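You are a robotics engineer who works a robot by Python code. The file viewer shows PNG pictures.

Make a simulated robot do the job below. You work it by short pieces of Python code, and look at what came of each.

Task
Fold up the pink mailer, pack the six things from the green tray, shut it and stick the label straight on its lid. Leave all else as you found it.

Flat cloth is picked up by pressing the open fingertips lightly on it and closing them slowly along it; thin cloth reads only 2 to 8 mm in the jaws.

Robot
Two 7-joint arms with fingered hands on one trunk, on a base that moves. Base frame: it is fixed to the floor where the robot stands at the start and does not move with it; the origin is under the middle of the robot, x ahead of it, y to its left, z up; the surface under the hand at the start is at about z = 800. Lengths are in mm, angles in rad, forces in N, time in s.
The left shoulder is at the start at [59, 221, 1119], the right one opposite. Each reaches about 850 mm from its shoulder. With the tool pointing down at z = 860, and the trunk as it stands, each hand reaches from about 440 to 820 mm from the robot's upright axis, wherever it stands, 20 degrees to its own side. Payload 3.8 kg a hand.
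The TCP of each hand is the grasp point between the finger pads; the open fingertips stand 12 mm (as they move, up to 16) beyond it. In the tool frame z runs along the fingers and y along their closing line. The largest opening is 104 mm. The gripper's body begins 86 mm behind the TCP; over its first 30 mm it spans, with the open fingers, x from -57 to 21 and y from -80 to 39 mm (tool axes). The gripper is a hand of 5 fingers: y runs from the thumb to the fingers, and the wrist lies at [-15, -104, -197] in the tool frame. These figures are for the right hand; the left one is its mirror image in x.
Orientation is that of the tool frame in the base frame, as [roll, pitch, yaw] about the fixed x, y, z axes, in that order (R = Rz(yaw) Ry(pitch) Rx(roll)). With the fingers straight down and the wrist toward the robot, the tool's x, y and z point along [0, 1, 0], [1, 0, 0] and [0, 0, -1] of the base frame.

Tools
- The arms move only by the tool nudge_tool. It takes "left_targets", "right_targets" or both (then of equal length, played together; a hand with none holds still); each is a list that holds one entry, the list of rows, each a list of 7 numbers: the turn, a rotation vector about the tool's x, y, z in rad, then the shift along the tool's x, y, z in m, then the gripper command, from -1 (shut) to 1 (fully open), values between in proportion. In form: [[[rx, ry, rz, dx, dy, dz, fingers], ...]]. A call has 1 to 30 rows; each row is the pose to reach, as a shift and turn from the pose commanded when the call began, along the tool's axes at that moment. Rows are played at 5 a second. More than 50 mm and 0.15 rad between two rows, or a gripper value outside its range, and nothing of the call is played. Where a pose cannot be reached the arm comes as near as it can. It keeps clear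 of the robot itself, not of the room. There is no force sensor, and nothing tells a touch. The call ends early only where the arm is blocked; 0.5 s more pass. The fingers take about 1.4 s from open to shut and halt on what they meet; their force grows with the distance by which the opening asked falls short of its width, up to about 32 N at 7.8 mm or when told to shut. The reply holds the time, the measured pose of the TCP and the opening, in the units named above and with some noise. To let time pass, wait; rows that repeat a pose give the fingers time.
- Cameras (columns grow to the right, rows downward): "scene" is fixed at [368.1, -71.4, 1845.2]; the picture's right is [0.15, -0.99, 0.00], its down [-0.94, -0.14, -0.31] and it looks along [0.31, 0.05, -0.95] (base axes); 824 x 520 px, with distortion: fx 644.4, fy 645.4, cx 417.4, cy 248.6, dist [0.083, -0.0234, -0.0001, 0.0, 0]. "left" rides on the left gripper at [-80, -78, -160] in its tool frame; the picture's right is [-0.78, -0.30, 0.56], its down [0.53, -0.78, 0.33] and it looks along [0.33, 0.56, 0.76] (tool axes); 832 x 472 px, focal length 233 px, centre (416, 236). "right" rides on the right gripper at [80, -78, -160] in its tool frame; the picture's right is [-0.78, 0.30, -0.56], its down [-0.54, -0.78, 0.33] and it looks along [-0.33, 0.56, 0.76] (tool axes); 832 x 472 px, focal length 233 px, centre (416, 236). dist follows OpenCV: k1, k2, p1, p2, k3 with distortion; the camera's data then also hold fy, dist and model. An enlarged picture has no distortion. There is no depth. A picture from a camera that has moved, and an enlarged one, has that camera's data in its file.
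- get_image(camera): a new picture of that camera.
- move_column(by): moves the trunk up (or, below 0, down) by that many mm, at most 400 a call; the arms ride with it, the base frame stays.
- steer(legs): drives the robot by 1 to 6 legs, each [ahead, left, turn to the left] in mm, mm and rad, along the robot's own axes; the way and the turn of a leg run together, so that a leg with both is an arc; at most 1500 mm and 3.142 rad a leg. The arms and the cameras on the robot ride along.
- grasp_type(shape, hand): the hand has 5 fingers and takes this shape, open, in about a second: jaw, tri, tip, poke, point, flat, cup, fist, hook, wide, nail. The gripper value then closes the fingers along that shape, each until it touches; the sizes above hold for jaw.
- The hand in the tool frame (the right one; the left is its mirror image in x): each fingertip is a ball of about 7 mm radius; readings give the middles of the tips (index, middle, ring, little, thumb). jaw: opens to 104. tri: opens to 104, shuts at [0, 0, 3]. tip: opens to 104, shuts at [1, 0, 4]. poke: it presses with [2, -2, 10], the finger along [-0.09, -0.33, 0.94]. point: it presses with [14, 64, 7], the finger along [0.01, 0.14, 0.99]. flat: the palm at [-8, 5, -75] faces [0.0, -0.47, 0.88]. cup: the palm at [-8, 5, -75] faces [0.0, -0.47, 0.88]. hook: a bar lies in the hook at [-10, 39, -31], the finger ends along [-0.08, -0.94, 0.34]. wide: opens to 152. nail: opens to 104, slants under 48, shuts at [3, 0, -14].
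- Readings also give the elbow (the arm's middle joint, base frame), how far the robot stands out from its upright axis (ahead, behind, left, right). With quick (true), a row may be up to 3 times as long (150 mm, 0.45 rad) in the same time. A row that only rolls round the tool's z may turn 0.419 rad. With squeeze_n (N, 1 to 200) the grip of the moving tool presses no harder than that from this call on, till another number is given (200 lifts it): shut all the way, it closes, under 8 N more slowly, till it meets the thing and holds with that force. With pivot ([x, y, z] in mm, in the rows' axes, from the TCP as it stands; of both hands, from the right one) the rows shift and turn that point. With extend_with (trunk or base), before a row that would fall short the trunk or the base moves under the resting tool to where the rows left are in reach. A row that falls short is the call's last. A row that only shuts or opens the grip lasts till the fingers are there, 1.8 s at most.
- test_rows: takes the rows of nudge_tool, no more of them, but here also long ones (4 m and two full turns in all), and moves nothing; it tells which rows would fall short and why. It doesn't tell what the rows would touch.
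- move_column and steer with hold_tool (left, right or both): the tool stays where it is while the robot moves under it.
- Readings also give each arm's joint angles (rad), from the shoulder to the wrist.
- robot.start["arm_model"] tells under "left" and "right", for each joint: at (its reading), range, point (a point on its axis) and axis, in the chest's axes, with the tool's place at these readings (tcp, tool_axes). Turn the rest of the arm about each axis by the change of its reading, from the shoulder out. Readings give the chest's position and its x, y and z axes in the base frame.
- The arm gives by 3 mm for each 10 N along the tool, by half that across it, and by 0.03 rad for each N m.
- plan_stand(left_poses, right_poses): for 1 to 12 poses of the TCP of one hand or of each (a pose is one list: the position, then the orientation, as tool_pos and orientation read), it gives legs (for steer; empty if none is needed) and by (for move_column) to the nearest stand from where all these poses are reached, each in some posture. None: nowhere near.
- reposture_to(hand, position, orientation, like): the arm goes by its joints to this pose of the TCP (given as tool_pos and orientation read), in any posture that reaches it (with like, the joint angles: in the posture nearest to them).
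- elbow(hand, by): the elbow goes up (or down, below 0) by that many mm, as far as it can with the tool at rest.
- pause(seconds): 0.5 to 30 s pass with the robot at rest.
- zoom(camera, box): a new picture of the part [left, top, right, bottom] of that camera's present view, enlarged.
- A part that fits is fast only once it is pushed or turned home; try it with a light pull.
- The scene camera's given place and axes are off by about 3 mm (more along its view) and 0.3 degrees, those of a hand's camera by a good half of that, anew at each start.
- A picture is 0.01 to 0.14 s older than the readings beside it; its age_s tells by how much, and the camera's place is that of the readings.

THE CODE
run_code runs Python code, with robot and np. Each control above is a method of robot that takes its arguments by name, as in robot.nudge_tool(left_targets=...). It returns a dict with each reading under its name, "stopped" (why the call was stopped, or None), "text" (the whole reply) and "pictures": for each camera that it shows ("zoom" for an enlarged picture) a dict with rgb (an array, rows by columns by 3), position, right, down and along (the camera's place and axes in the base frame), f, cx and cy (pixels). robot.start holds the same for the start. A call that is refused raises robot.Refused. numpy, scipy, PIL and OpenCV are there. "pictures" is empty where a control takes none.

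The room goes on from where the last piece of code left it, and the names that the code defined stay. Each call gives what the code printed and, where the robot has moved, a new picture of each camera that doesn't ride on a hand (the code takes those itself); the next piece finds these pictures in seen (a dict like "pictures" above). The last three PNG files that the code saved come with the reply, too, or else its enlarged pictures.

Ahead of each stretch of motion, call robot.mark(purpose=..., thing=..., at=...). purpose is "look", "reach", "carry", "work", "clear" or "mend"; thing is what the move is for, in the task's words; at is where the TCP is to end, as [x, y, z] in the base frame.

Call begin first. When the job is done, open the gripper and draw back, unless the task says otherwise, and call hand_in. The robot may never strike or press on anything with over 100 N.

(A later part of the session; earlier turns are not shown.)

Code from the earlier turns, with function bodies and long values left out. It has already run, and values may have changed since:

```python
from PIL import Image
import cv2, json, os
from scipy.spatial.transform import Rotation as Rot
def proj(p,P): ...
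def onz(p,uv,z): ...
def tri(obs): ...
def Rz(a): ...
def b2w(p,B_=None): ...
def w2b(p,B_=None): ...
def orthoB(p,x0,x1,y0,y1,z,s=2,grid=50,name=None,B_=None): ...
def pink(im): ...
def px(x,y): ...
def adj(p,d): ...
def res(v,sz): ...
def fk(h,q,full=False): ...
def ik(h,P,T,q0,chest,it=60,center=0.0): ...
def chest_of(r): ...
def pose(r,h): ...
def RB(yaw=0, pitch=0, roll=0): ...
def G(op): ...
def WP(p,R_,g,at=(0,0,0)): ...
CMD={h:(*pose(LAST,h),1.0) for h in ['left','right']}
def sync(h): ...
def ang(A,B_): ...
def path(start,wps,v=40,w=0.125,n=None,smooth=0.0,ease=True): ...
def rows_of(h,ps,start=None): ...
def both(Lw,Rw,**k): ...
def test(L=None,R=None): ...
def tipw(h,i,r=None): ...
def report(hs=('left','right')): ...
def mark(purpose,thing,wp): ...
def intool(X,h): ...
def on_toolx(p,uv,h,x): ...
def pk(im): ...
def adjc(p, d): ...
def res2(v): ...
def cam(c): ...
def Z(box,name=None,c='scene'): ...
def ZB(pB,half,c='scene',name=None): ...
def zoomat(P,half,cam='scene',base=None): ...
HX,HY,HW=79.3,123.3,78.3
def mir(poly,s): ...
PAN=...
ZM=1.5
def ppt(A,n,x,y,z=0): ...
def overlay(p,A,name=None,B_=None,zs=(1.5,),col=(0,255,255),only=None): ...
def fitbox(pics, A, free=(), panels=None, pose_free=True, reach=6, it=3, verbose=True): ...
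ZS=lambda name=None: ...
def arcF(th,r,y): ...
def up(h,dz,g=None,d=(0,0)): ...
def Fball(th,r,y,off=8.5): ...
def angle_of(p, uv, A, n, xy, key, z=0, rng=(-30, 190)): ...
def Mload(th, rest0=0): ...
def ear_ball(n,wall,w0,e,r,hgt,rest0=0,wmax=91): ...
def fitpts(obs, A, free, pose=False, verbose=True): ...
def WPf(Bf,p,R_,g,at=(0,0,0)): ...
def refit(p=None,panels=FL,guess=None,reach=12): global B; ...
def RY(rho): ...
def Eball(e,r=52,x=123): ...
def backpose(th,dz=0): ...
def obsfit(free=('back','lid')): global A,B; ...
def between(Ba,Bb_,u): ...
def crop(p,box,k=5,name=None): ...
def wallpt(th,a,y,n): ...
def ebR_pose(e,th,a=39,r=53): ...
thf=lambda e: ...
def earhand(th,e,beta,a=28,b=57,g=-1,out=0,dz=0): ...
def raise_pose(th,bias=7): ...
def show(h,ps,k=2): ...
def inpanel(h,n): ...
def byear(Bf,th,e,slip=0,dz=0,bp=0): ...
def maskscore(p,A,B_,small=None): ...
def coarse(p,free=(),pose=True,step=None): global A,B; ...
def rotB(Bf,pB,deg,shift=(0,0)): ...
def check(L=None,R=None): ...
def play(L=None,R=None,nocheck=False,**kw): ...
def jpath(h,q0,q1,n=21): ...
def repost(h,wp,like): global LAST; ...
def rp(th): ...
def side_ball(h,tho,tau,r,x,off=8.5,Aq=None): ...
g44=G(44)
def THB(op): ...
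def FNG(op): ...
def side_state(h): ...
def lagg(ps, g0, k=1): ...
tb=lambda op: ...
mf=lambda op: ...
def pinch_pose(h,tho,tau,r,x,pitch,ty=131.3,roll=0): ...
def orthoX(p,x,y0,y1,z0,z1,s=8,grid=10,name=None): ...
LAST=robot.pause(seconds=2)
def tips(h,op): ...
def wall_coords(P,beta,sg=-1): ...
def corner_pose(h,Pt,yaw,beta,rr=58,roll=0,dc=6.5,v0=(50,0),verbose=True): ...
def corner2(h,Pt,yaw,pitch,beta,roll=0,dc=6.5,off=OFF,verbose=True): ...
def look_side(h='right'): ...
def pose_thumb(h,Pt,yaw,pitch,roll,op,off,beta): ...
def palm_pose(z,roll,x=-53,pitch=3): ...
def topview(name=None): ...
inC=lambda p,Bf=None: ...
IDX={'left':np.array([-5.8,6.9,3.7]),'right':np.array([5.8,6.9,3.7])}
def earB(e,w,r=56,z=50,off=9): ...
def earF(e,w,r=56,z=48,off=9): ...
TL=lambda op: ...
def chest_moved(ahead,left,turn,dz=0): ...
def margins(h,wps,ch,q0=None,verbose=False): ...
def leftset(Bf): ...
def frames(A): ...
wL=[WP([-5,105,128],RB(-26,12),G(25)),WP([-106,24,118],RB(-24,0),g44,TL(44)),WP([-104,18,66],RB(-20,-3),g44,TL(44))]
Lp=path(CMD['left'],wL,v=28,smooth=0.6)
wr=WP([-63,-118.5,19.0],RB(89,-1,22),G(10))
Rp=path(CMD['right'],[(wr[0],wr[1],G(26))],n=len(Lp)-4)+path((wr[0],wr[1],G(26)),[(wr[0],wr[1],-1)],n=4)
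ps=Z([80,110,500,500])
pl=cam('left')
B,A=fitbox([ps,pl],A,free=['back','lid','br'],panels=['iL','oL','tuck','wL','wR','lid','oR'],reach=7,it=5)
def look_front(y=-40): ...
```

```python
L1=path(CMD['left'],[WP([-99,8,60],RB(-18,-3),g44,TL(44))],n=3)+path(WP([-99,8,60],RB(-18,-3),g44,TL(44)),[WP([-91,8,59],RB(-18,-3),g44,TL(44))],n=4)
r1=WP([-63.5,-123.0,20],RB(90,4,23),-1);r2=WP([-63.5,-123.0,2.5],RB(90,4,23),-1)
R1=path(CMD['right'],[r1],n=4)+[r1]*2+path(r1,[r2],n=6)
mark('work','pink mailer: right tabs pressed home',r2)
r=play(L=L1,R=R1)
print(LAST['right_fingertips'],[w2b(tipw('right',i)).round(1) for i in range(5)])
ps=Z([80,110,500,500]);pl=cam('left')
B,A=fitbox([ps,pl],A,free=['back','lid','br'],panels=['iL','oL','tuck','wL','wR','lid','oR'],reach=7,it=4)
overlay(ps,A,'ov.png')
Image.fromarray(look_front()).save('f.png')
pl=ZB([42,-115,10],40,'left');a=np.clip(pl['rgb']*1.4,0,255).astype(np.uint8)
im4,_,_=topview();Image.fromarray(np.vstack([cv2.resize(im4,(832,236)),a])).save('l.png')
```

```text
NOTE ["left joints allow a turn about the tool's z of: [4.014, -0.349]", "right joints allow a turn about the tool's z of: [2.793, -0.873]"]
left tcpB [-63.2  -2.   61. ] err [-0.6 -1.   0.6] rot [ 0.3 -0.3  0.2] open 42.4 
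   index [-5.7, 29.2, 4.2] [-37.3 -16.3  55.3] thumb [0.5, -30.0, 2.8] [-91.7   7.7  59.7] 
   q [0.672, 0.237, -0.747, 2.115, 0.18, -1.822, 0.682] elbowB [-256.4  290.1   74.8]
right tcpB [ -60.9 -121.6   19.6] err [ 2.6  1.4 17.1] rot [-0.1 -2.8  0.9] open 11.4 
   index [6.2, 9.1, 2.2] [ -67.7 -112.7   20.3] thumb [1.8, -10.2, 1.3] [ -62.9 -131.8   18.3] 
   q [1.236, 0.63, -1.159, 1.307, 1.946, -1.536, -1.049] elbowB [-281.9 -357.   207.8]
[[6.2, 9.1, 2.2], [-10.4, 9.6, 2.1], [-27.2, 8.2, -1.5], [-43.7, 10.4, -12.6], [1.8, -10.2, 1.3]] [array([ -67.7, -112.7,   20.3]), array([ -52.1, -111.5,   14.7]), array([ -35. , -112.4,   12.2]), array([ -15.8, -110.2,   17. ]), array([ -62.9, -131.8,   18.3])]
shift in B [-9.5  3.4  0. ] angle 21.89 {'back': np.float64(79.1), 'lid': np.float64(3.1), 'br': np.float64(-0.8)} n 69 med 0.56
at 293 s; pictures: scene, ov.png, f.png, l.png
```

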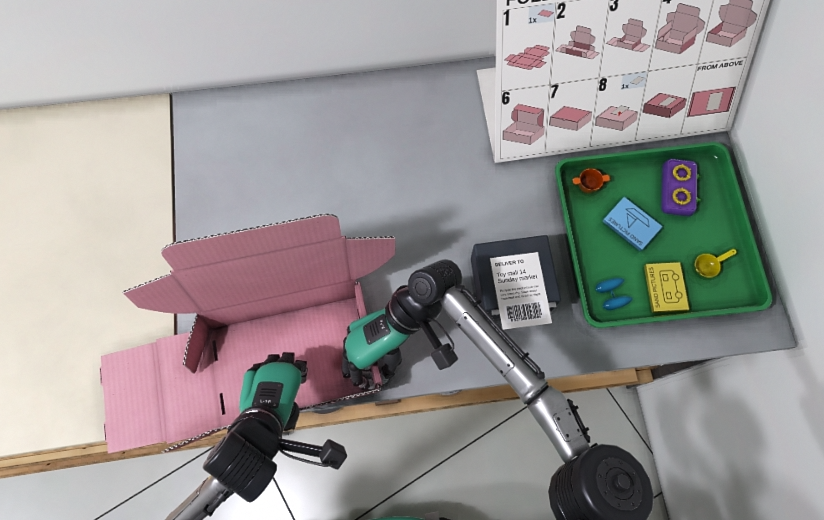

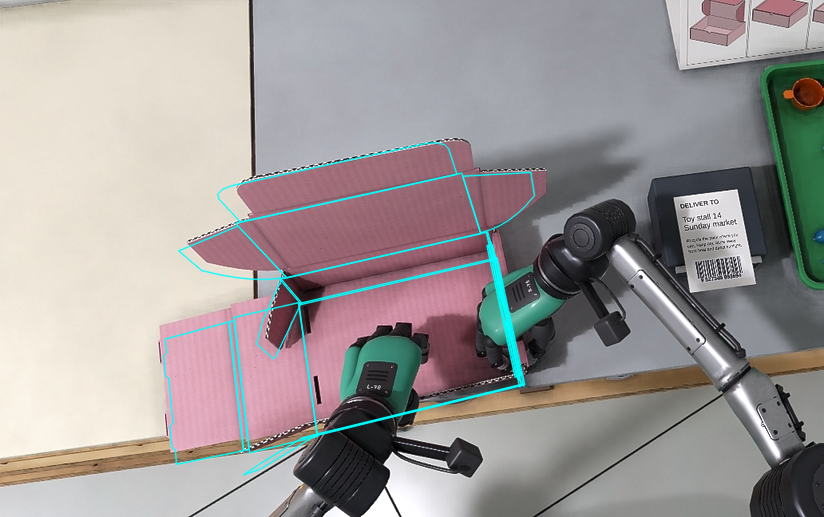

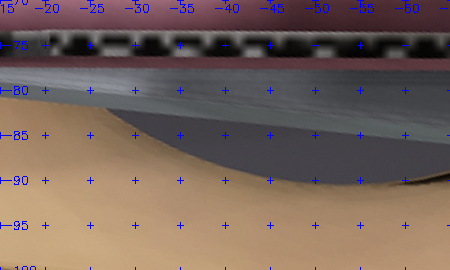

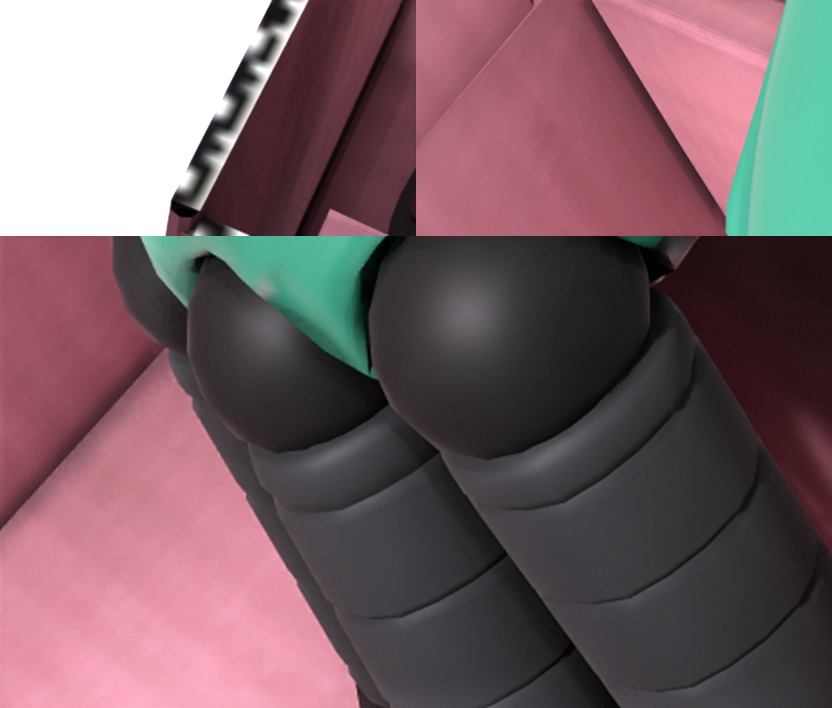

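```python
pl=cam('left');pr=cam('right')
obs=[(ps,np.array([160,325]),'iL',(73.5,284.5,1.25)),(ps,np.array([174,450]),'iL',(-73.5,284.5,1.25)),(ps,np.array([231,303]),'oL',(80.5,201.8,1.25)),
     (ps,np.array([187,243]),'wL',(281.5,181.2)),(ps,np.array([546,170]),'wR',(281.5,-181.2)),(ps,np.array([546,190]),'wR',(225.5,-181.2)),(ps,np.array([500,231]),'oR',(80.5,-201.8)),(ps,np.array([528,371]),'oR',(-80.5,-201.8))]
A,B=fitpts(obs,{**A,'back':85,'lid':-1.5,'br':-3},['back','br'],pose=True)
B,A=fitbox([ps,pl],A,free=['back','lid','br'],panels=['iL','oL','tuck','wL','wR','lid','oR'],reach=6,it=4)
overlay(ps,A,'ov.png');overlay(pl,A,'l.png');overlay(pr,A,'r.png');report()
```

```text
{'back': 85.1, 'br': -3.8} shift [10.3 -5.4  0. ] 21.54 res [ 1.8 -0.3 -2.2  1.7  1.8  1.3  1.2 -1.9  0.2 -0.1  0.   2.7 -2.1  0.  -0.7 -3.1  0.1 -0.  -0. ]
shift in B [1.9 1.5 0. ] angle 21.95 {'back': np.float64(85.6), 'lid': np.float64(-1.6), 'br': np.float64(-4.3)} n 197 med 0.24
left tcpB [-65.8  -2.6  61. ] err [-0.6 -1.   0.6] rot [ 0.3 -0.3  0.2] open 42.4 
   index [-5.7, 29.2, 4.2] [-39.6 -16.3  55.3] thumb [0.5, -30.0, 2.8] [-94.5   6.5  59.7] 
   q [0.672, 0.237, -0.747, 2.115, 0.18, -1.822, 0.682] elbowB [-265.1  285.4   74.8]
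right tcpB [ -61.  -122.2   19.6] err [ 2.5  1.4 17.1] rot [-0.  -2.8  0.9] open 11.4 
   index [6.2, 9.1, 2.2] [ -68.  -113.4   20.3] thumb [1.8, -10.2, 1.3] [ -62.8 -132.4   18.3] 
   q [1.236, 0.63, -1.159, 1.307, 1.946, -1.536, -1.049] elbowB [-277.  -362.1  207.8]
at 293 s; pictures: ov.png, l.png, r.png
```

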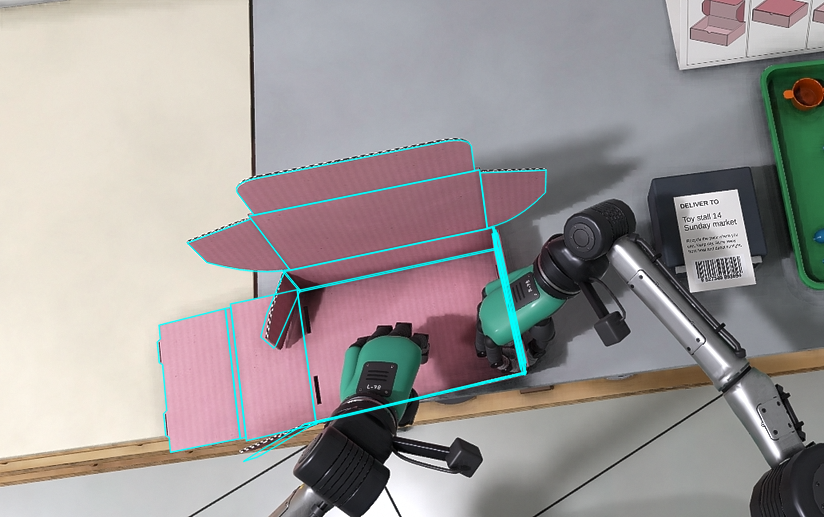

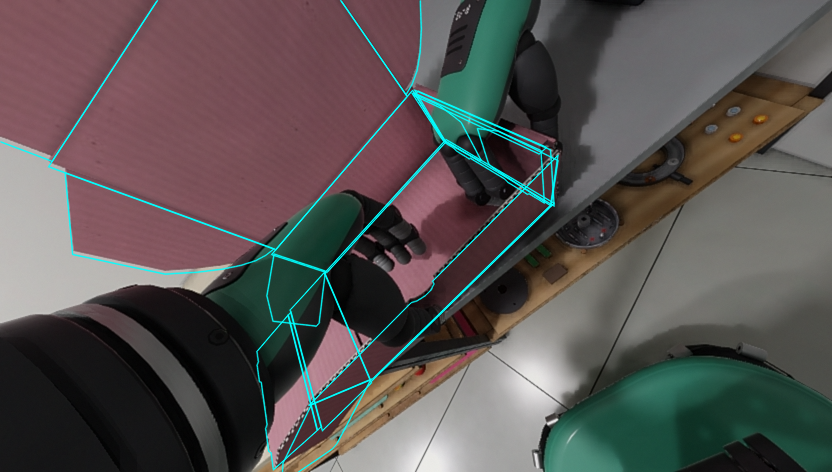

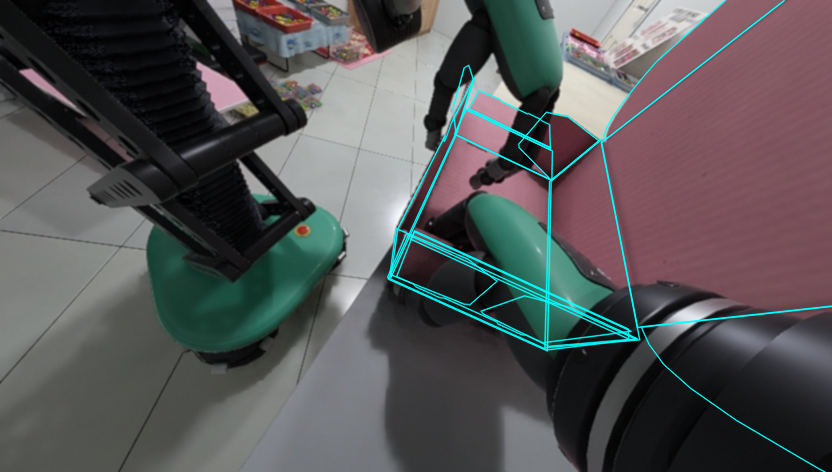

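```python
pq=ZB([-77,-126,80],16,'left');Image.fromarray(np.clip(pq['rgb']*1.8,0,255).astype(np.uint8)).save('l.png')
_=orthoX(pq,-76.5,-140,-112,68,92,s=20,grid=5,name='o.png')
pq2=ZB([76,-126,80],14,'left');Image.fromarray(np.clip(pq2['rgb']*1.5,0,255).astype(np.uint8)).save('l2.png')
```

```text
at 293 s; pictures: l.png, o.png, l2.png
```

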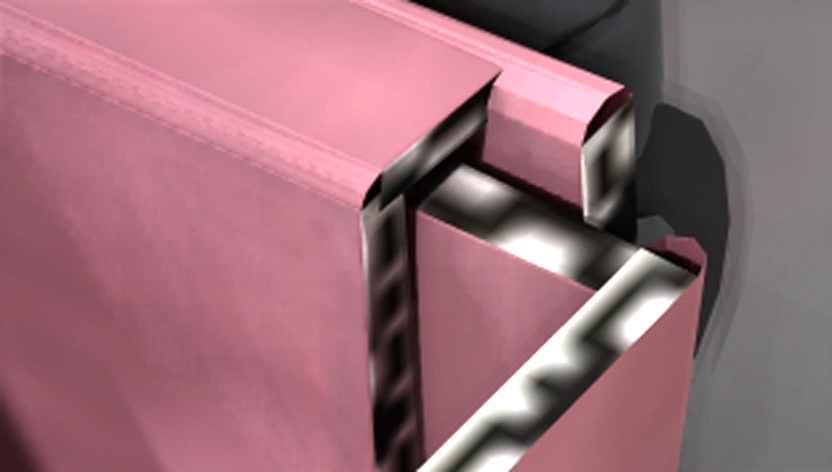

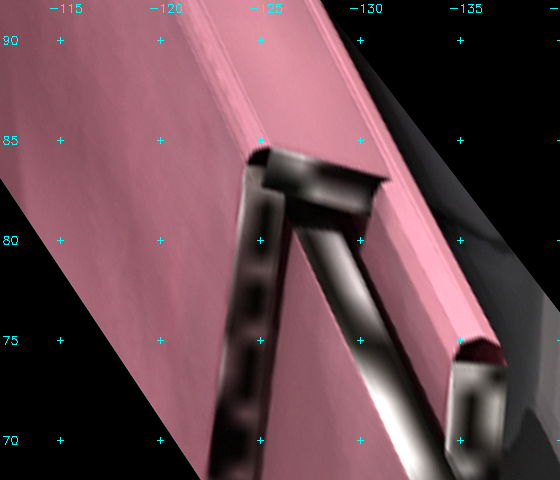

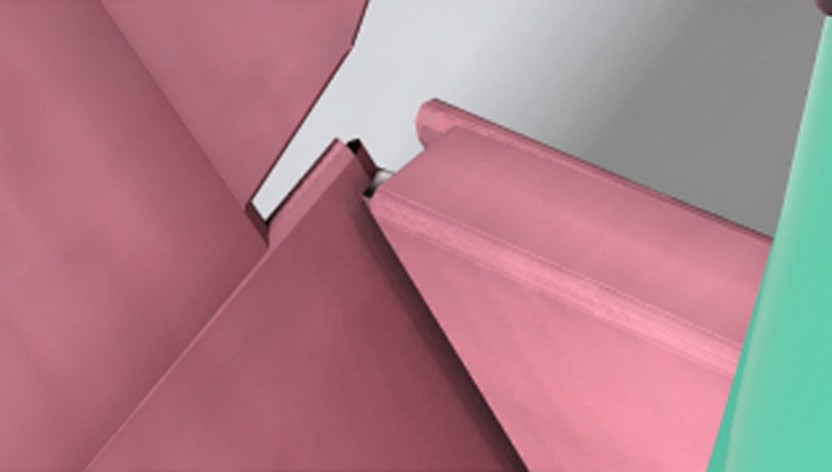

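```python
wL=[WP([-101,10,75],RB(-20,-2),g44,TL(44)),WP([-96,20,108],RB(-26,0),g44,TL(44)),WP([-25,62,105],RB(-55,0),g44),WP([-8,66,40],RB(-60,0),g44),WP([-8,66,8],RB(-60,0),g44)]
Lp=path(CMD['left'],wL,v=24,smooth=0.5);print(len(Lp))
a=up('right',17);b=(a[0]+[0,0,4],a[1],G(22))
c_=WP([-57,-123.0,39],RB(90,4,30),G(22));d_=WP([-57,-123.0,33],RB(90,4,30),G(22))
n=len(Lp)
Rp=path(CMD['right'],[a],n=4)+path(a,[b],n=2)+path(b,[c_],n=n-6)+path(c_,[d_],n=2)
show('right',[c_],1)
mark('work','pink mailer: right tabs pressed home',d_)
r=play(L=Lp,R=Rp,squeeze_n=200)
ps=Z([80,110,500,500]);pl=cam('left')
B,A=fitbox([ps,pl],{**A,'br':0},free=['back','lid','br'],panels=['iL','oL','tuck','wL','wR','lid','oR'],reach=9,it=5)
overlay(ps,A,'ov.png');report()
def tabview(h='left',x=42,sg=-1):
    p=ZB([x,sg*116,4],22,h);return np.clip(p['rgb']*1.4,0,255).astype(np.uint8)[110:360]
t0=tabview();Image.fromarray(t0).save('l.png')
```

```text
13
[ -57. -123.   39.] wrist [  54.6 -238.5  194.6] elb [-258.8 -337.6  216. ] cam [ -46.3 -213.3  211.7] [1.29, 0.53, -1.17, 1.12, 2.02, -1.68, -0.98] 0.0
NOTE ["left joints allow a turn about the tool's z of: [2.967, -1.92]", "right joints allow a turn about the tool's z of: [3.665, -0.524]"]
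left tcpB [-5.  66.1 14.3] err [3.  0.1 6.3] rot [ 0.2  0.1 -0. ] open 44.3 
   index [-5.7, 29.2, 4.2] [ 4.7 38.  10. ] thumb [0.5, -30.0, 2.8] [-19.5  92.4  11.6] 
   q [0.597, 0.464, -0.457, 1.904, 0.841, -1.415, -0.276] elbowB [-278.8  354.4   89.8]
right tcpB [ -57.6 -124.4   33.3] err [-0.6 -1.4  0.3] rot [-0.3 -0.4 -0.3] open 23.9 
   index [5.3, 18.4, 4.2] [ -64.2 -105.9   33.4] thumb [-0.7, -19.8, 2.7] [ -58.4 -144.    29.3] 
   q [1.29, 0.546, -1.182, 1.14, 2.016, -1.655, -0.981] elbowB [-258.2 -345.2  215.6]
shift in B [ 4.2 -1.4  0. ] angle 20.02 {'back': np.float64(85.4), 'lid': np.float64(-2.8), 'br': np.float64(-0.3)} n 70 med 0.47
left tcpB [-11.5  67.2  14.3] err [3.  0.2 6.3] rot [ 0.2  0.1 -0. ] open 44.3 
   index [-5.7, 29.2, 4.2] [-0.9 39.4 10. ] thumb [0.5, -30.0, 2.8] [-26.9  92.9  11.6] 
   q [0.597, 0.464, -0.457, 1.904, 0.841, -1.415, -0.276] elbowB [-294.8  346.1   89.8]
right tcpB [ -57.7 -125.    33.3] err [-0.6 -1.4  0.3] rot [-0.3 -0.4 -0.3] open 23.9 
   index [5.3, 18.4, 4.2] [ -64.9 -106.8   33.4] thumb [-0.7, -19.8, 2.7] [ -57.8 -144.6   29.3] 
   q [1.29, 0.546, -1.182, 1.14, 2.016, -1.655, -0.981] elbowB [-250.7 -352.5  215.6]
at 296 s; pictures: scene, ov.png, l.png
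```

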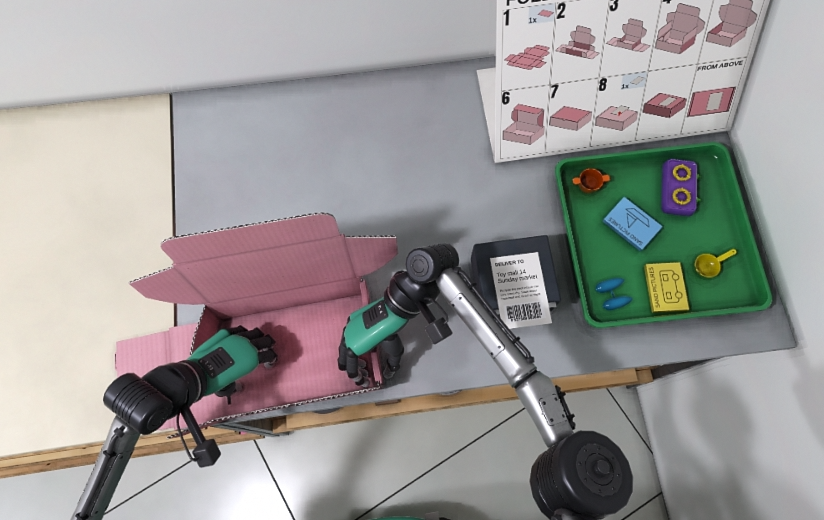

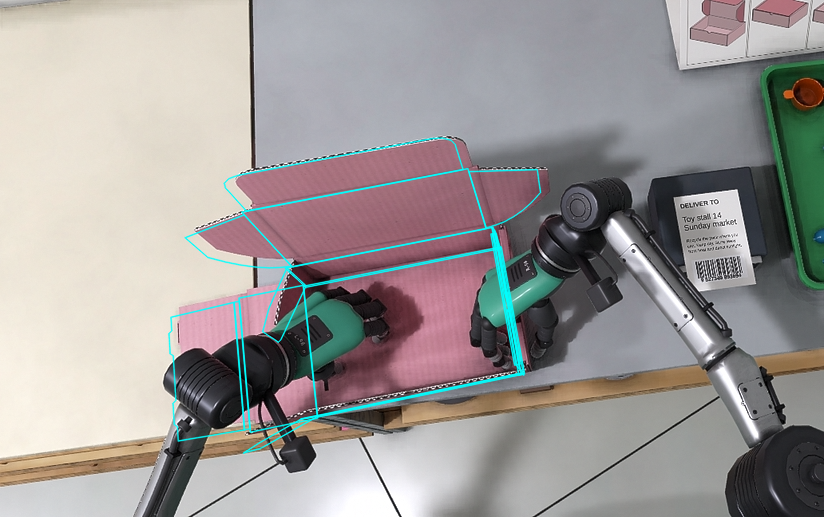

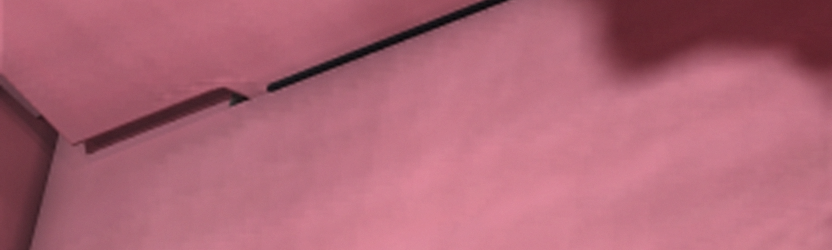

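```python
def refit(pics,free=('back','lid','br'),panels=('iL','oL','tuck','wL','wR','lid','oR'),show_=True):
    global A,B
    A['br']=min(0,A.get('br',0))*0
    coarse(pics[0],free=())
    B,A=fitbox(pics,A,free=list(free),panels=list(panels),reach=6,it=4)
    if show_: overlay(pics[0],A,'ov.png')
A.update(back=85.3,lid=-1.5,oL=0)
refit([ps,pl]);report()
t0=tabview();Image.fromarray(t0).save('l.png')
overlay(pl,A,'l2.png')
```

```text
coarse 22716.0 shift [ 3.2 -9.3  0. ] 18.72 {}
shift in B [ 2.1 -0.7  0. ] angle 18.74 {'back': np.float64(85.6), 'lid': np.float64(-1.7), 'br': np.float64(0.2)} n 151 med 0.17
left tcpB [-18.4  76.9  14.3] err [3.  0.3 6.3] rot [ 0.2  0.1 -0. ] open 44.3 
   index [-5.7, 29.2, 4.2] [-7.2 49.3 10. ] thumb [0.5, -30.0, 2.8] [-34.4 102.2  11.6] 
   q [0.597, 0.464, -0.457, 1.904, 0.841, -1.415, -0.276] elbowB [-307.9  349.3   89.8]
right tcpB [ -60.3 -116.3   33.3] err [-0.5 -1.4  0.3] rot [-0.3 -0.4 -0.3] open 23.9 
   index [5.3, 18.4, 4.2] [-67.9 -98.3  33.4] thumb [-0.7, -19.8, 2.7] [ -60.  -135.9   29.3] 
   q [1.29, 0.546, -1.182, 1.14, 2.016, -1.655, -0.981] elbowB [-248.2 -348.1  215.6]
at 296 s; pictures: ov.png, l.png, l2.png
```

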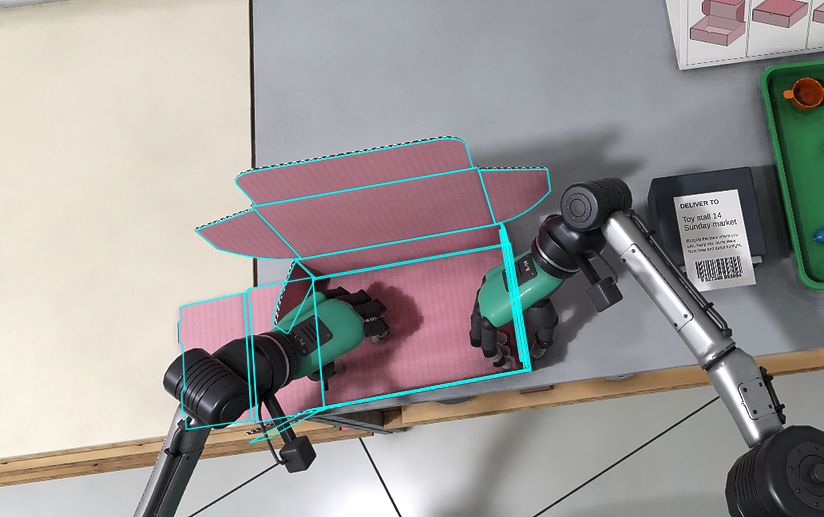

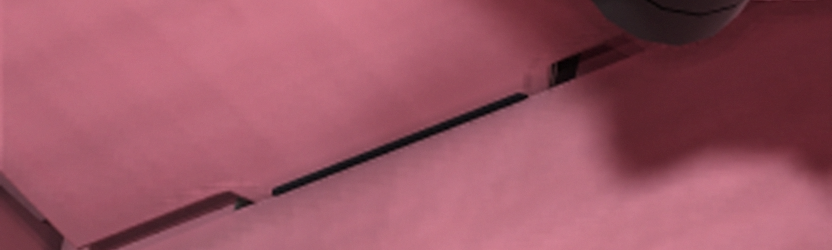

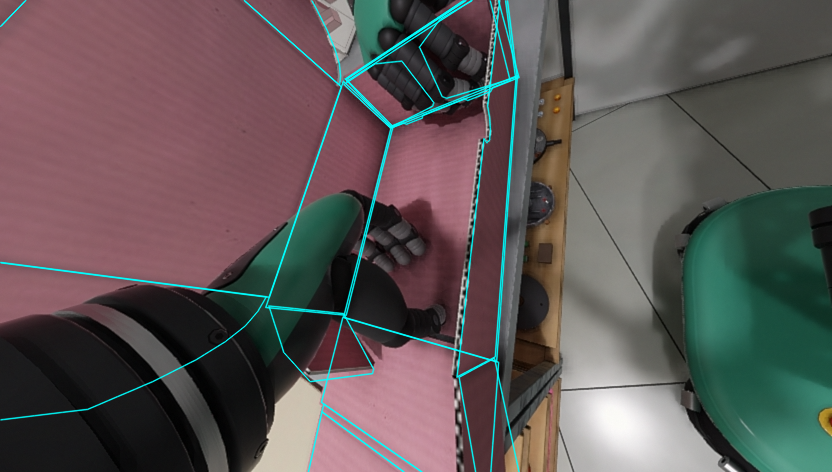

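```python
a=WP([-55,-123.0,37],RB(90,4,30),G(20));b=WP([-55,-123.0,33],RB(90,4,30),-1);c_=WP([-56,-123.0,15],RB(90,4,30),-1)
Rp=path(CMD['right'],[a],n=3)+path(a,[b],n=2)+path(b,[c_],n=6)
mark('work','pink mailer: right tabs pressed home',c_)
r=play(R=Rp,squeeze_n=20);report(['left'])
print(LAST['right_fingertips'],[w2b(tipw('right',i)).round(1) for i in range(5)])
t1=tabview();Image.fromarray(np.vstack([t0,t1])).save('l.png')
```

```text
NOTE ["right joints allow a turn about the tool's z of: [3.665, -0.524]"]
right tcpB [ -54.6 -122.7   31.1] err [ 1.4  0.3 16.1] rot [ 0.2 -3.6  1. ] open 7.5 
   index [5.7, 9.8, 3.0] [ -61.3 -113.1   31.7] thumb [3.4, -7.9, 1.7] [ -58.2 -130.7   30.5] 
   q [1.271, 0.578, -1.159, 1.169, 1.993, -1.606, -0.998] elbowB [-254.6 -353.5  213.3]
left tcpB [-20.1  75.9  13.5] err [ 1.3 -0.6  5.5] rot [ 0.  -0.1  0.1] open 44.3 
   index [-5.9, 29.8, 4.4] [-8.6 47.8  9.1] thumb [1.6, -29.6, 2.6] [-35.  101.5  10.9] 
   q [0.595, 0.464, -0.459, 1.901, 0.838, -1.408, -0.276] elbowB [-309.5  349.5   87.4]
[[5.7, 9.8, 3.0], [-10.7, 10.3, 2.6], [-27.2, 10.7, -0.5], [-43.0, 8.5, -12.5], [3.4, -7.9, 1.7]] [array([ -61.3, -113.1,   31.7]), array([ -46.4, -111.7,   24.8]), array([ -30.3, -110.6,   20.3]), array([ -10.8, -112.7,   23.8]), array([ -58.2, -130.7,   30.5])]
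at 299 s; pictures: scene, l.png
```

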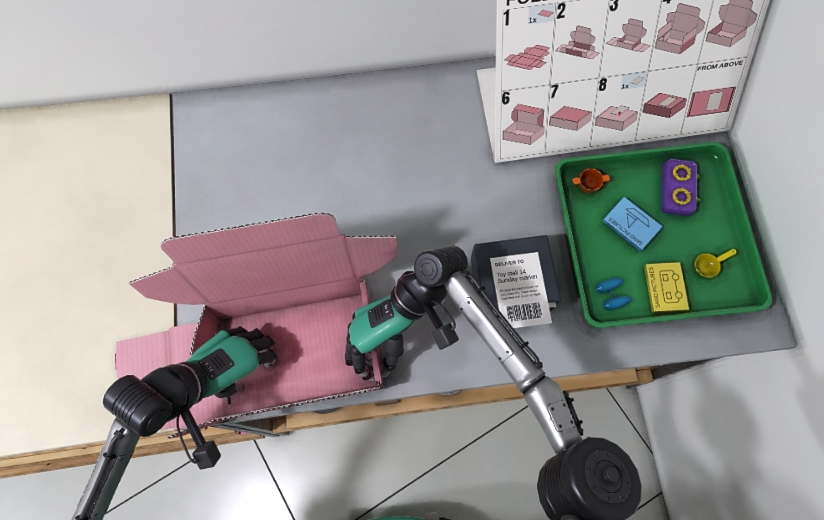

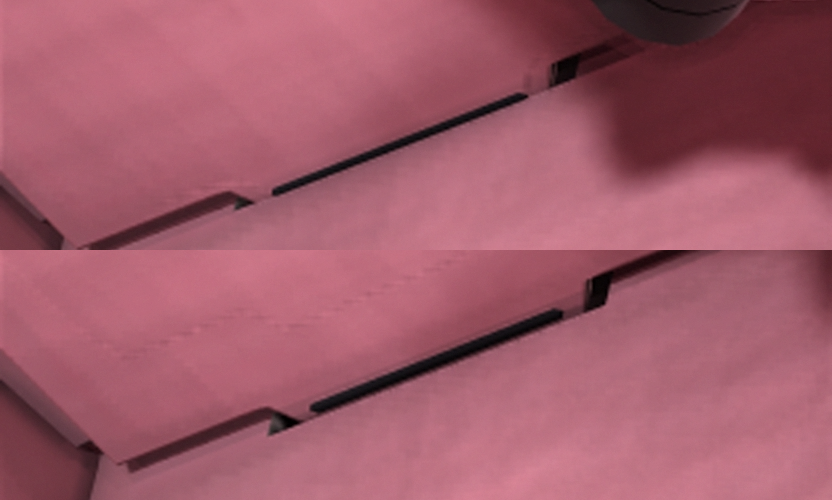

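```python
def orthoY(p,y,x0,x1,z0,z1,s=14,grid=5,name=None,gain=1.4):
    W=int((x1-x0)*s);H=int((z1-z0)*s)
    xx=x1-np.arange(W)/s;zz=z1-np.arange(H)/s
    Zz,X=np.meshgrid(zz,xx,indexing='ij');P=b2w(np.stack([X,np.full_like(X,y),Zz],-1))
    uv=proj(p,P).astype(np.float32);im=cv2.remap(p['rgb'],uv[...,0],uv[...,1],cv2.INTER_CUBIC).copy()
    im=np.clip(im.astype(float)*gain,0,255).astype(np.uint8)
    for z in range(int(np.ceil(z0/grid))*grid,int(z1)+1,grid):
        r=int((z1-z)*s);cv2.putText(im,str(z),(2,r+4),0,0.4,(0,255,255),1)
        for x in range(int(np.ceil(x0/grid))*grid,int(x1)+1,grid): cv2.drawMarker(im,(int((x1-x)*s),r),(0,255,255),cv2.MARKER_CROSS,5,1)
    for x in range(int(np.ceil(x0/grid))*grid,int(x1)+1,grid*2): cv2.putText(im,str(x),(int((x1-x)*s)-8,12),0,0.4,(0,255,255),1)
    if name: Image.fromarray(im).save(name)
    return im
p=ZB([55,-116,4],18,'left');Image.fromarray(np.clip(p['rgb']*1.5,0,255).astype(np.uint8)).save('l.png')
p=ZB([50,-116,4],30,'left');_=orthoY(p,-117,15,85,-8,14,s=14,name='o.png')
pq=ZB([-77,-120,80],16,'left');_=orthoX(pq,-76.5,-134,-106,68,92,s=20,grid=5,name='o2.png')
```

```text
at 299 s; pictures: l.png, o.png, o2.png
```

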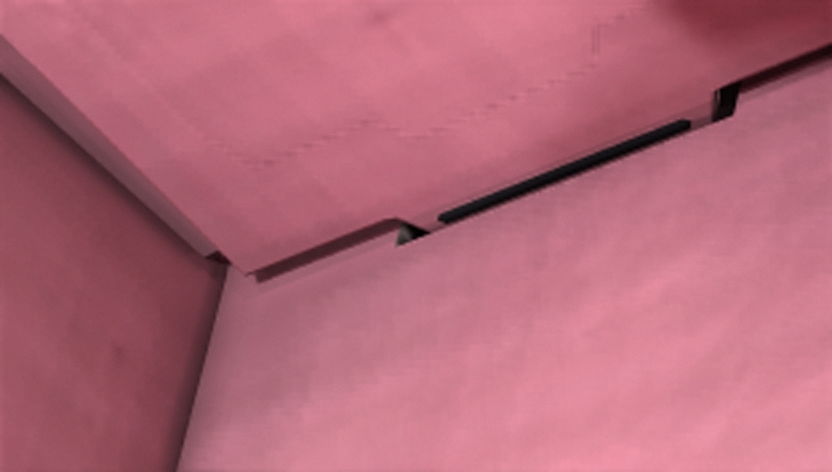

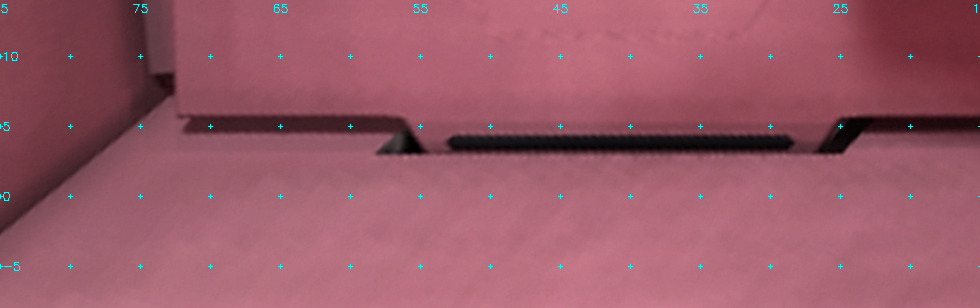

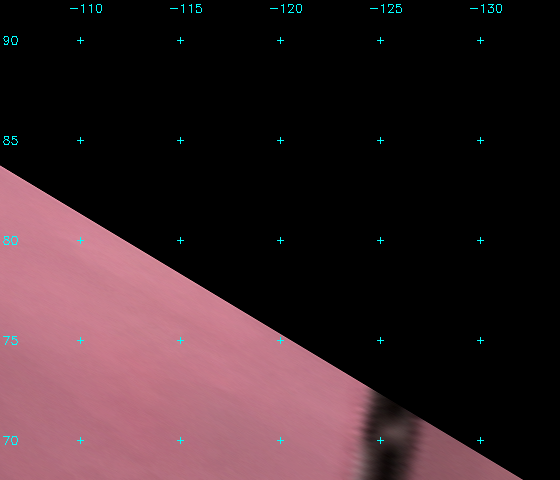

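```python
def tabortho(h='left',sg=-1):
    p=ZB([50,sg*116,4],30,h);return orthoY(p,sg*117,15,85,-2,12,s=14)
o0=tabortho()
w=up('right',-6)
mark('work','pink mailer: right tabs pressed home',w)
r=play(R=path(CMD['right'],[w],n=3));print([l for l in r['text'].split('\n') if 'click' in l.lower()])
o1=tabortho()
r=play(R=[(w[0],w[1],G(20))])
o2=tabortho()
Image.fromarray(np.vstack([o0,o1,o2])).save('o.png')
```

```text
NOTE ["right joints allow a turn about the tool's z of: [3.665, -0.524]"]
right tcpB [ -52.8 -120.5   29.5] err [ 3.2  2.5 20.5] rot [ 0.3 -4.4  1.3] open 7.4 
   index [5.7, 9.8, 3.0] [ -59.5 -110.8   30. ] thumb [3.3, -7.8, 1.1] [ -56.  -128.4   29.4] 
   q [1.269, 0.576, -1.155, 1.168, 1.986, -1.6, -1.011] elbowB [-252.6 -353.2  209. ]
[]
NOTE ["right joints allow a turn about the tool's z of: [3.665, -0.524]"]
right tcpB [ -51.4 -119.5   25.4] err [ 4.6  3.5 16.4] rot [-0.1 -5.5  0.8] open 19.0 
   index [6.0, 17.2, 4.8] [ -59.2 -102.3   24.7] thumb [0.1, -17.8, 2.5] [ -52.2 -137.1   22. ] 
   q [1.262, 0.585, -1.157, 1.19, 1.976, -1.574, -1.011] elbowB [-257.9 -354.5  209.4]
at 302 s; pictures: scene, o.png
```

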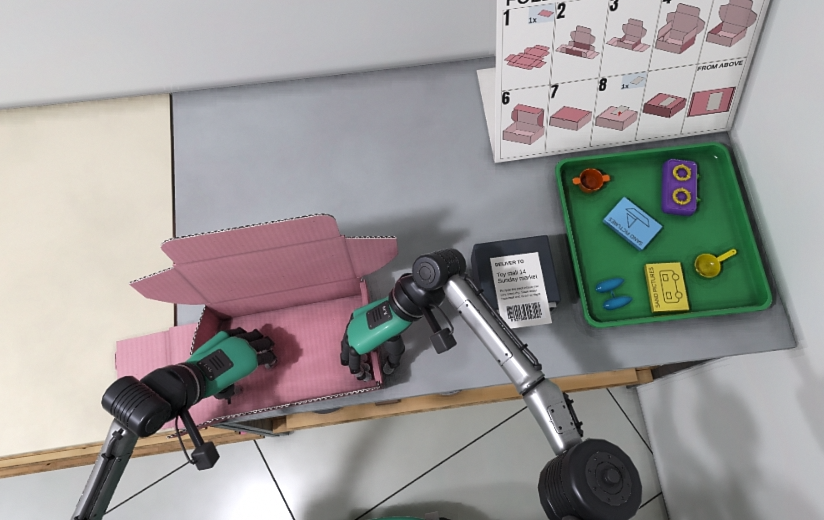

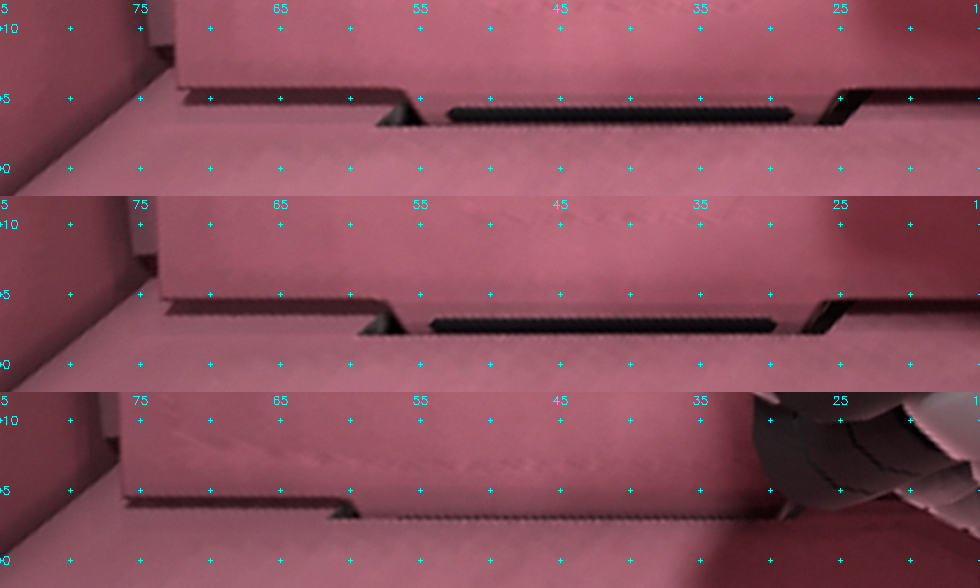

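```python
c=CMD['right'];ax=c[1][:,2]
w0=(c[0]+[0,0,30],c[1],G(24));w1=(w0[0]-ax*35,c[1],G(28));w2=WP([-25,-118,108],RB(80,0,10),G(34))
mark('clear','pink mailer: right side wall',w2)
play(R=path(c,[w0,w1,w2],v=22,smooth=0.5),squeeze_n=200);report(['left'])
ps=Z([80,110,500,500]);pl=cam('left')
B,A=fitbox([ps,pl],A,free=['back','lid','br'],panels=['iL','oL','tuck','wL','wR','lid','oR'],reach=6,it=4)
o3=tabortho()
p=ZB([-42,-116,4],30,'left');o4=orthoY(p,-117,-80,-10,-2,12,s=14)
Image.fromarray(np.vstack([o3,o4])).save('o.png')
overlay(ps,A,'ov.png')
print('centre',inC([0,0,0]),'left corner',inC([-73.5,284.5,0]),'front corners',inC([-80,123,0]),inC([-80,-123,0]))
```

```text
NOTE ["right joints allow a turn about the tool's z of: [3.84, -1.92]"]
right tcpB [ -25.8 -119.7  105.9] err [-0.8 -1.7 -2.1] rot [-0.2 -0.2 -0.3] open 32.4 
   index [5.7, 23.8, 4.2] [-27.8 -95.1 102.7] thumb [-0.2, -25.4, 2.8] [ -30.6 -144.6  103.2] 
   q [1.367, 0.763, -1.11, 1.546, 1.843, -1.377, -0.707] elbowB [-275.3 -398.1  247.4]
left tcpB [-18.9  75.7  14.8] err [ 2.5 -0.9  6.8] rot [-0.   0.1 -0.1] open 42.5 
   index [-6.4, 29.4, 3.9] [-8.2 47.5 10.9] thumb [-0.1, -28.3, 3.1] [-34.5  99.3  11.7] 
   q [0.595, 0.464, -0.457, 1.906, 0.841, -1.412, -0.274] elbowB [-309.8  350.7   87.6]
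shift in B [0.9 0.5 0. ] angle 18.58 {'back': np.float64(86.1), 'lid': np.float64(-1.7), 'br': np.float64(-0.5)} n 178 med 0.37
centre [-122.1   -8.1    0. ] left corner [-207.8  273.     0. ] front corners [-207.3  111.4    0. ] [-196.7 -134.4    0. ]
at 304 s; pictures: scene, o.png, ov.png
```

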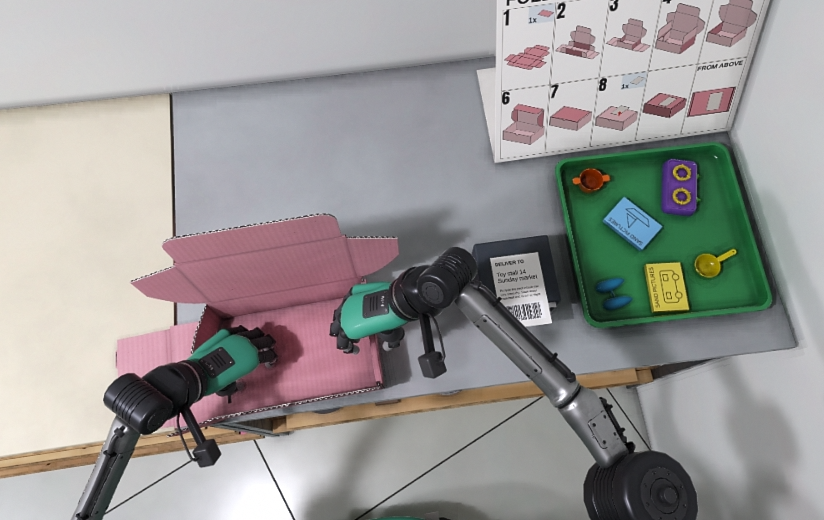

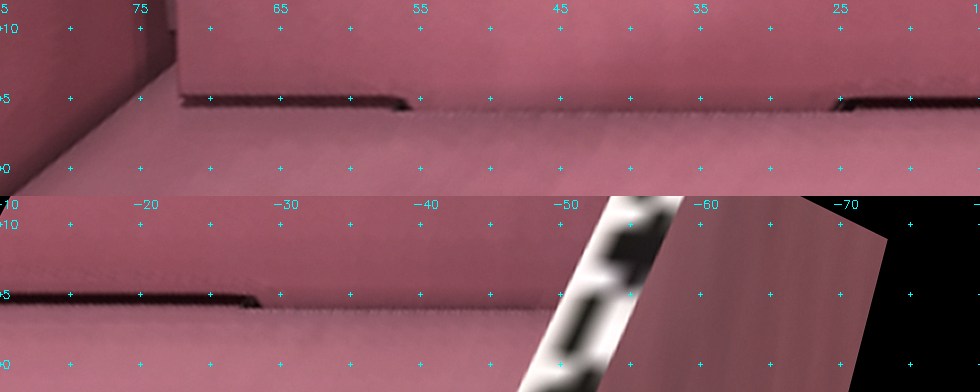

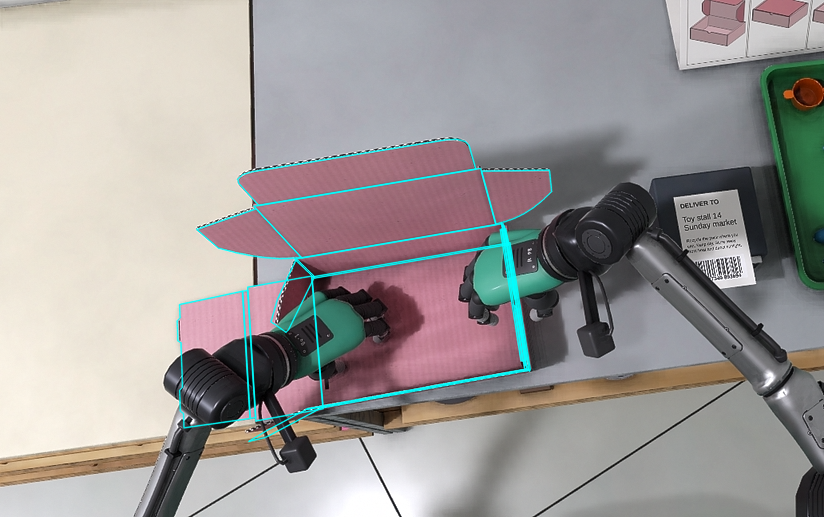

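```python
A.update(sR=89,iR=91,front=84.5,br=0)
Bp=rotB(B,[0,-90],5.0,(-8,0))
print('pulled',inC([0,0,0],Bp),inC([-73.5,284.5,0],Bp),np.degrees(Bp['a']))
for nm,Bf,mv in [('now',B,(0,0,0)),('now back40',B,(-40,0,0)),('pulled',Bp,(0,0,0)),('pulled back 80',Bp,(-80,0,0)),('pulled back 90,.08',Bp,(-90,0,0.08))]:
    ch=chest_moved(*mv);a,b,c_=leftset(Bf)
    print(nm,margins('left',a[:3],ch),margins('left',a[3:],ch),margins('left',a[-1:]+b,ch),margins('right',c_,ch))
ch=chest_moved(0,0,0)
for yw,pt in [(-25,12),(-45,0),(-60,0),(-60,10)]:
    print(yw,pt,margins('left',[WP(earF(-25,84),RB(yw,pt),-1,IDX['left'])],ch))
pz=ZB([0,150,50],90);overlay(pz,A,'z.png',only=['efL','ebL'])
pl=ZB([-90,160,50],150,'left');overlay(pl,A,'l.png',only=['efL','front'])
```

```text
pulled [-137.9   -9.1    0. ] [-247.8  263.4    0. ] 23.577595933001028
now (np.float64(0.35), 3, np.float64(0.0)) (np.float64(0.05), 3, np.float64(26.6)) (np.float64(0.49), 3, np.float64(0.0)) (np.float64(0.6), 3, np.float64(0.0))
now back40 (np.float64(0.49), 3, np.float64(0.0)) (np.float64(0.06), 3, np.float64(0.0)) (np.float64(0.44), 5, np.float64(0.0)) (np.float64(0.77), 3, np.float64(0.0))
pulled (np.float64(0.23), 3, np.float64(0.0)) (np.float64(0.05), 3, np.float64(56.0)) (np.float64(0.37), 3, np.float64(0.0)) (np.float64(0.57), 3, np.float64(0.0))
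pulled back 80 (np.float64(0.52), 3, np.float64(0.0)) (np.float64(0.08), 3, np.float64(0.0)) (np.float64(0.49), 5, np.float64(0.0)) (np.float64(0.91), 3, np.float64(0.0))
pulled back 90,.08 (np.float64(0.63), 3, np.float64(0.0)) (np.float64(0.17), 3, np.float64(0.0)) (np.float64(0.45), 5, np.float64(0.0)) (np.float64(0.87), 3, np.float64(0.0))
-25 12 (np.float64(0.05), 3, np.float64(26.6))
-45 0 (np.float64(0.12), 3, np.float64(0.0))
-60 0 (np.float64(0.22), 3, np.float64(0.0))
-60 10 (np.float64(0.2), 3, np.float64(0.0))
at 304 s; pictures: z.png, l.png
```

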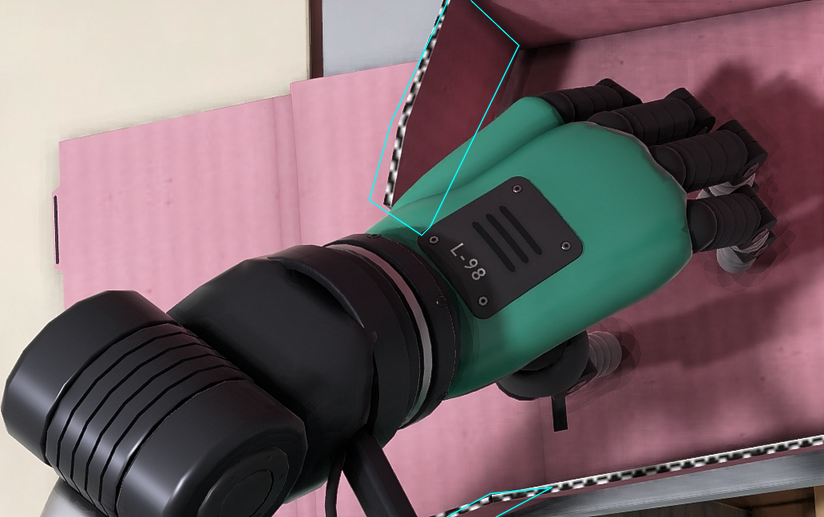

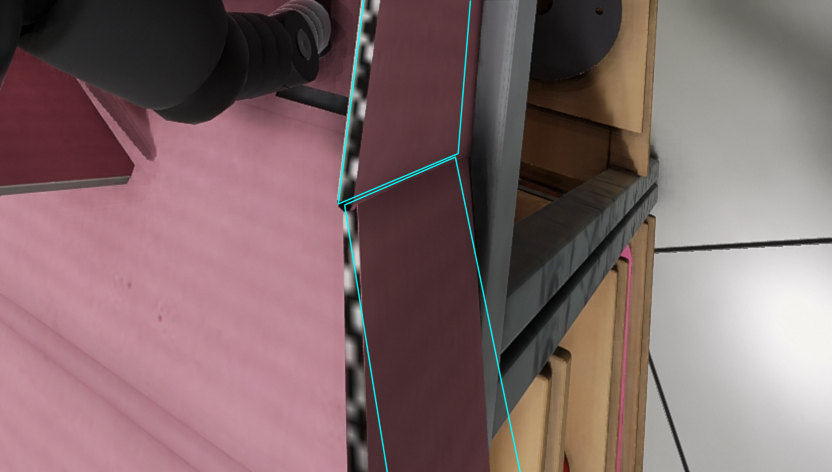

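```python
Bp=rotB(B,[0,-210],4.6)
ch=chest_moved(0,0,0)
TL60=TL(60)
print(margins('left',[WPf(Bp,earF(-20,84),RB(-55,0),G(60),TL60)],ch),inC([-73.5,284.5,0],Bp))
T=RB(-60,0)
wL=[WP([-40,99,35],T,g44,TL(44)),WP([-66,97,60],T,g44,TL(44)),WP([-97,95,60],T,g44,TL(44))]
Lp=path(CMD['left'],wL,v=14,smooth=0.4)
wR=[WPf(Bp,[-12,-85,112],RB(45,0),G(75)),WPf(Bp,[-8,-68,102],RB(22,0),1)]
Rp=path(CMD['right'],wR,n=len(Lp))
print(len(Lp))
mark('work','pink mailer: left end drawn over the counter edge',wL[-1])
play(L=Lp,R=Rp)
ps=Z([80,110,500,500]);pl=cam('left');B=Bp
refit([ps,pl]);report()
print('centre',inC([0,0,0]),'left corner',inC([-73.5,284.5,0]),'front corners',inC([-80,123,0]),inC([-80,-123,0]))
```

```text
(np.float64(0.14), 3, np.float64(0.0)) [-246.8  263.8    0. ]
9
NOTE ["left joints allow a turn about the tool's z of: [3.316, -1.222]", "right joints allow a turn about the tool's z of: [2.443, -3.316]"]
left tcpB [-80.6  68.1  64. ] err [ 1.4 -1.3  1. ] rot [0.3 0.  0. ] open 43.7 
   index [-6.4, 29.4, 3.9] [-71.4  39.5  60. ] thumb [-0.5, -30.1, 2.6] [-96.   93.9  61.5] 
   q [0.569, 0.513, -0.435, 2.168, 0.894, -1.56, -0.154] elbowB [-320.4  364.5   87.5]
right tcpB [-19.9 -70.7 101.7] err [-0.5 -1.6 -0.3] rot [-0.2 -0.  -0.2] open 103.4 
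   index [6.4, 58.2, 3.3] [ 29.4 -39.1  98.3] thumb [-0.1, -59.0, 1.8] [-72.7 -97.   99.9] 
   q [1.417, 0.808, -1.271, 2.025, 0.995, -1.206, 0.688] elbowB [-279.8 -409.3  255.1]
coarse 16888.0 shift [-1.3  3.6  0. ] 22.81 {}
shift in B [ 1.4 -1.5  0. ] angle 22.87 {'back': np.float64(86.1), 'lid': np.float64(-1.7), 'br': np.float64(0.3)} n 182 med 0.24
left tcpB [-58.5  71.2  64. ] err [ 1.3 -1.4  1. ] rot [0.3 0.  0. ] open 43.7 
   index [-6.4, 29.4, 3.9] [-51.5  42.   60. ] thumb [-0.5, -30.1, 2.6] [-72.   98.1  61.5] 
   q [0.569, 0.513, -0.435, 2.168, 0.894, -1.56, -0.154] elbowB [-275.5  384.7   87.5]
right tcpB [ -8.4 -71.7 101.7] err [-0.6 -1.5 -0.3] rot [-0.2 -0.  -0.2] open 103.4 
   index [6.4, 58.2, 3.3] [ 43.1 -43.9  98.3] thumb [-0.1, -59.0, 1.8] [-63.  -94.   99.9] 
   q [1.417, 0.808, -1.271, 2.025, 0.995, -1.206, 0.688] elbowB [-292.9 -389.9  255.1]
centre [-139.    -7.3    0. ] left corner [-245.5  266.5    0. ] front corners [-233.   105.4    0. ] [-204.  -138.9    0. ]
at 308 s; pictures: scene, ov.png
```

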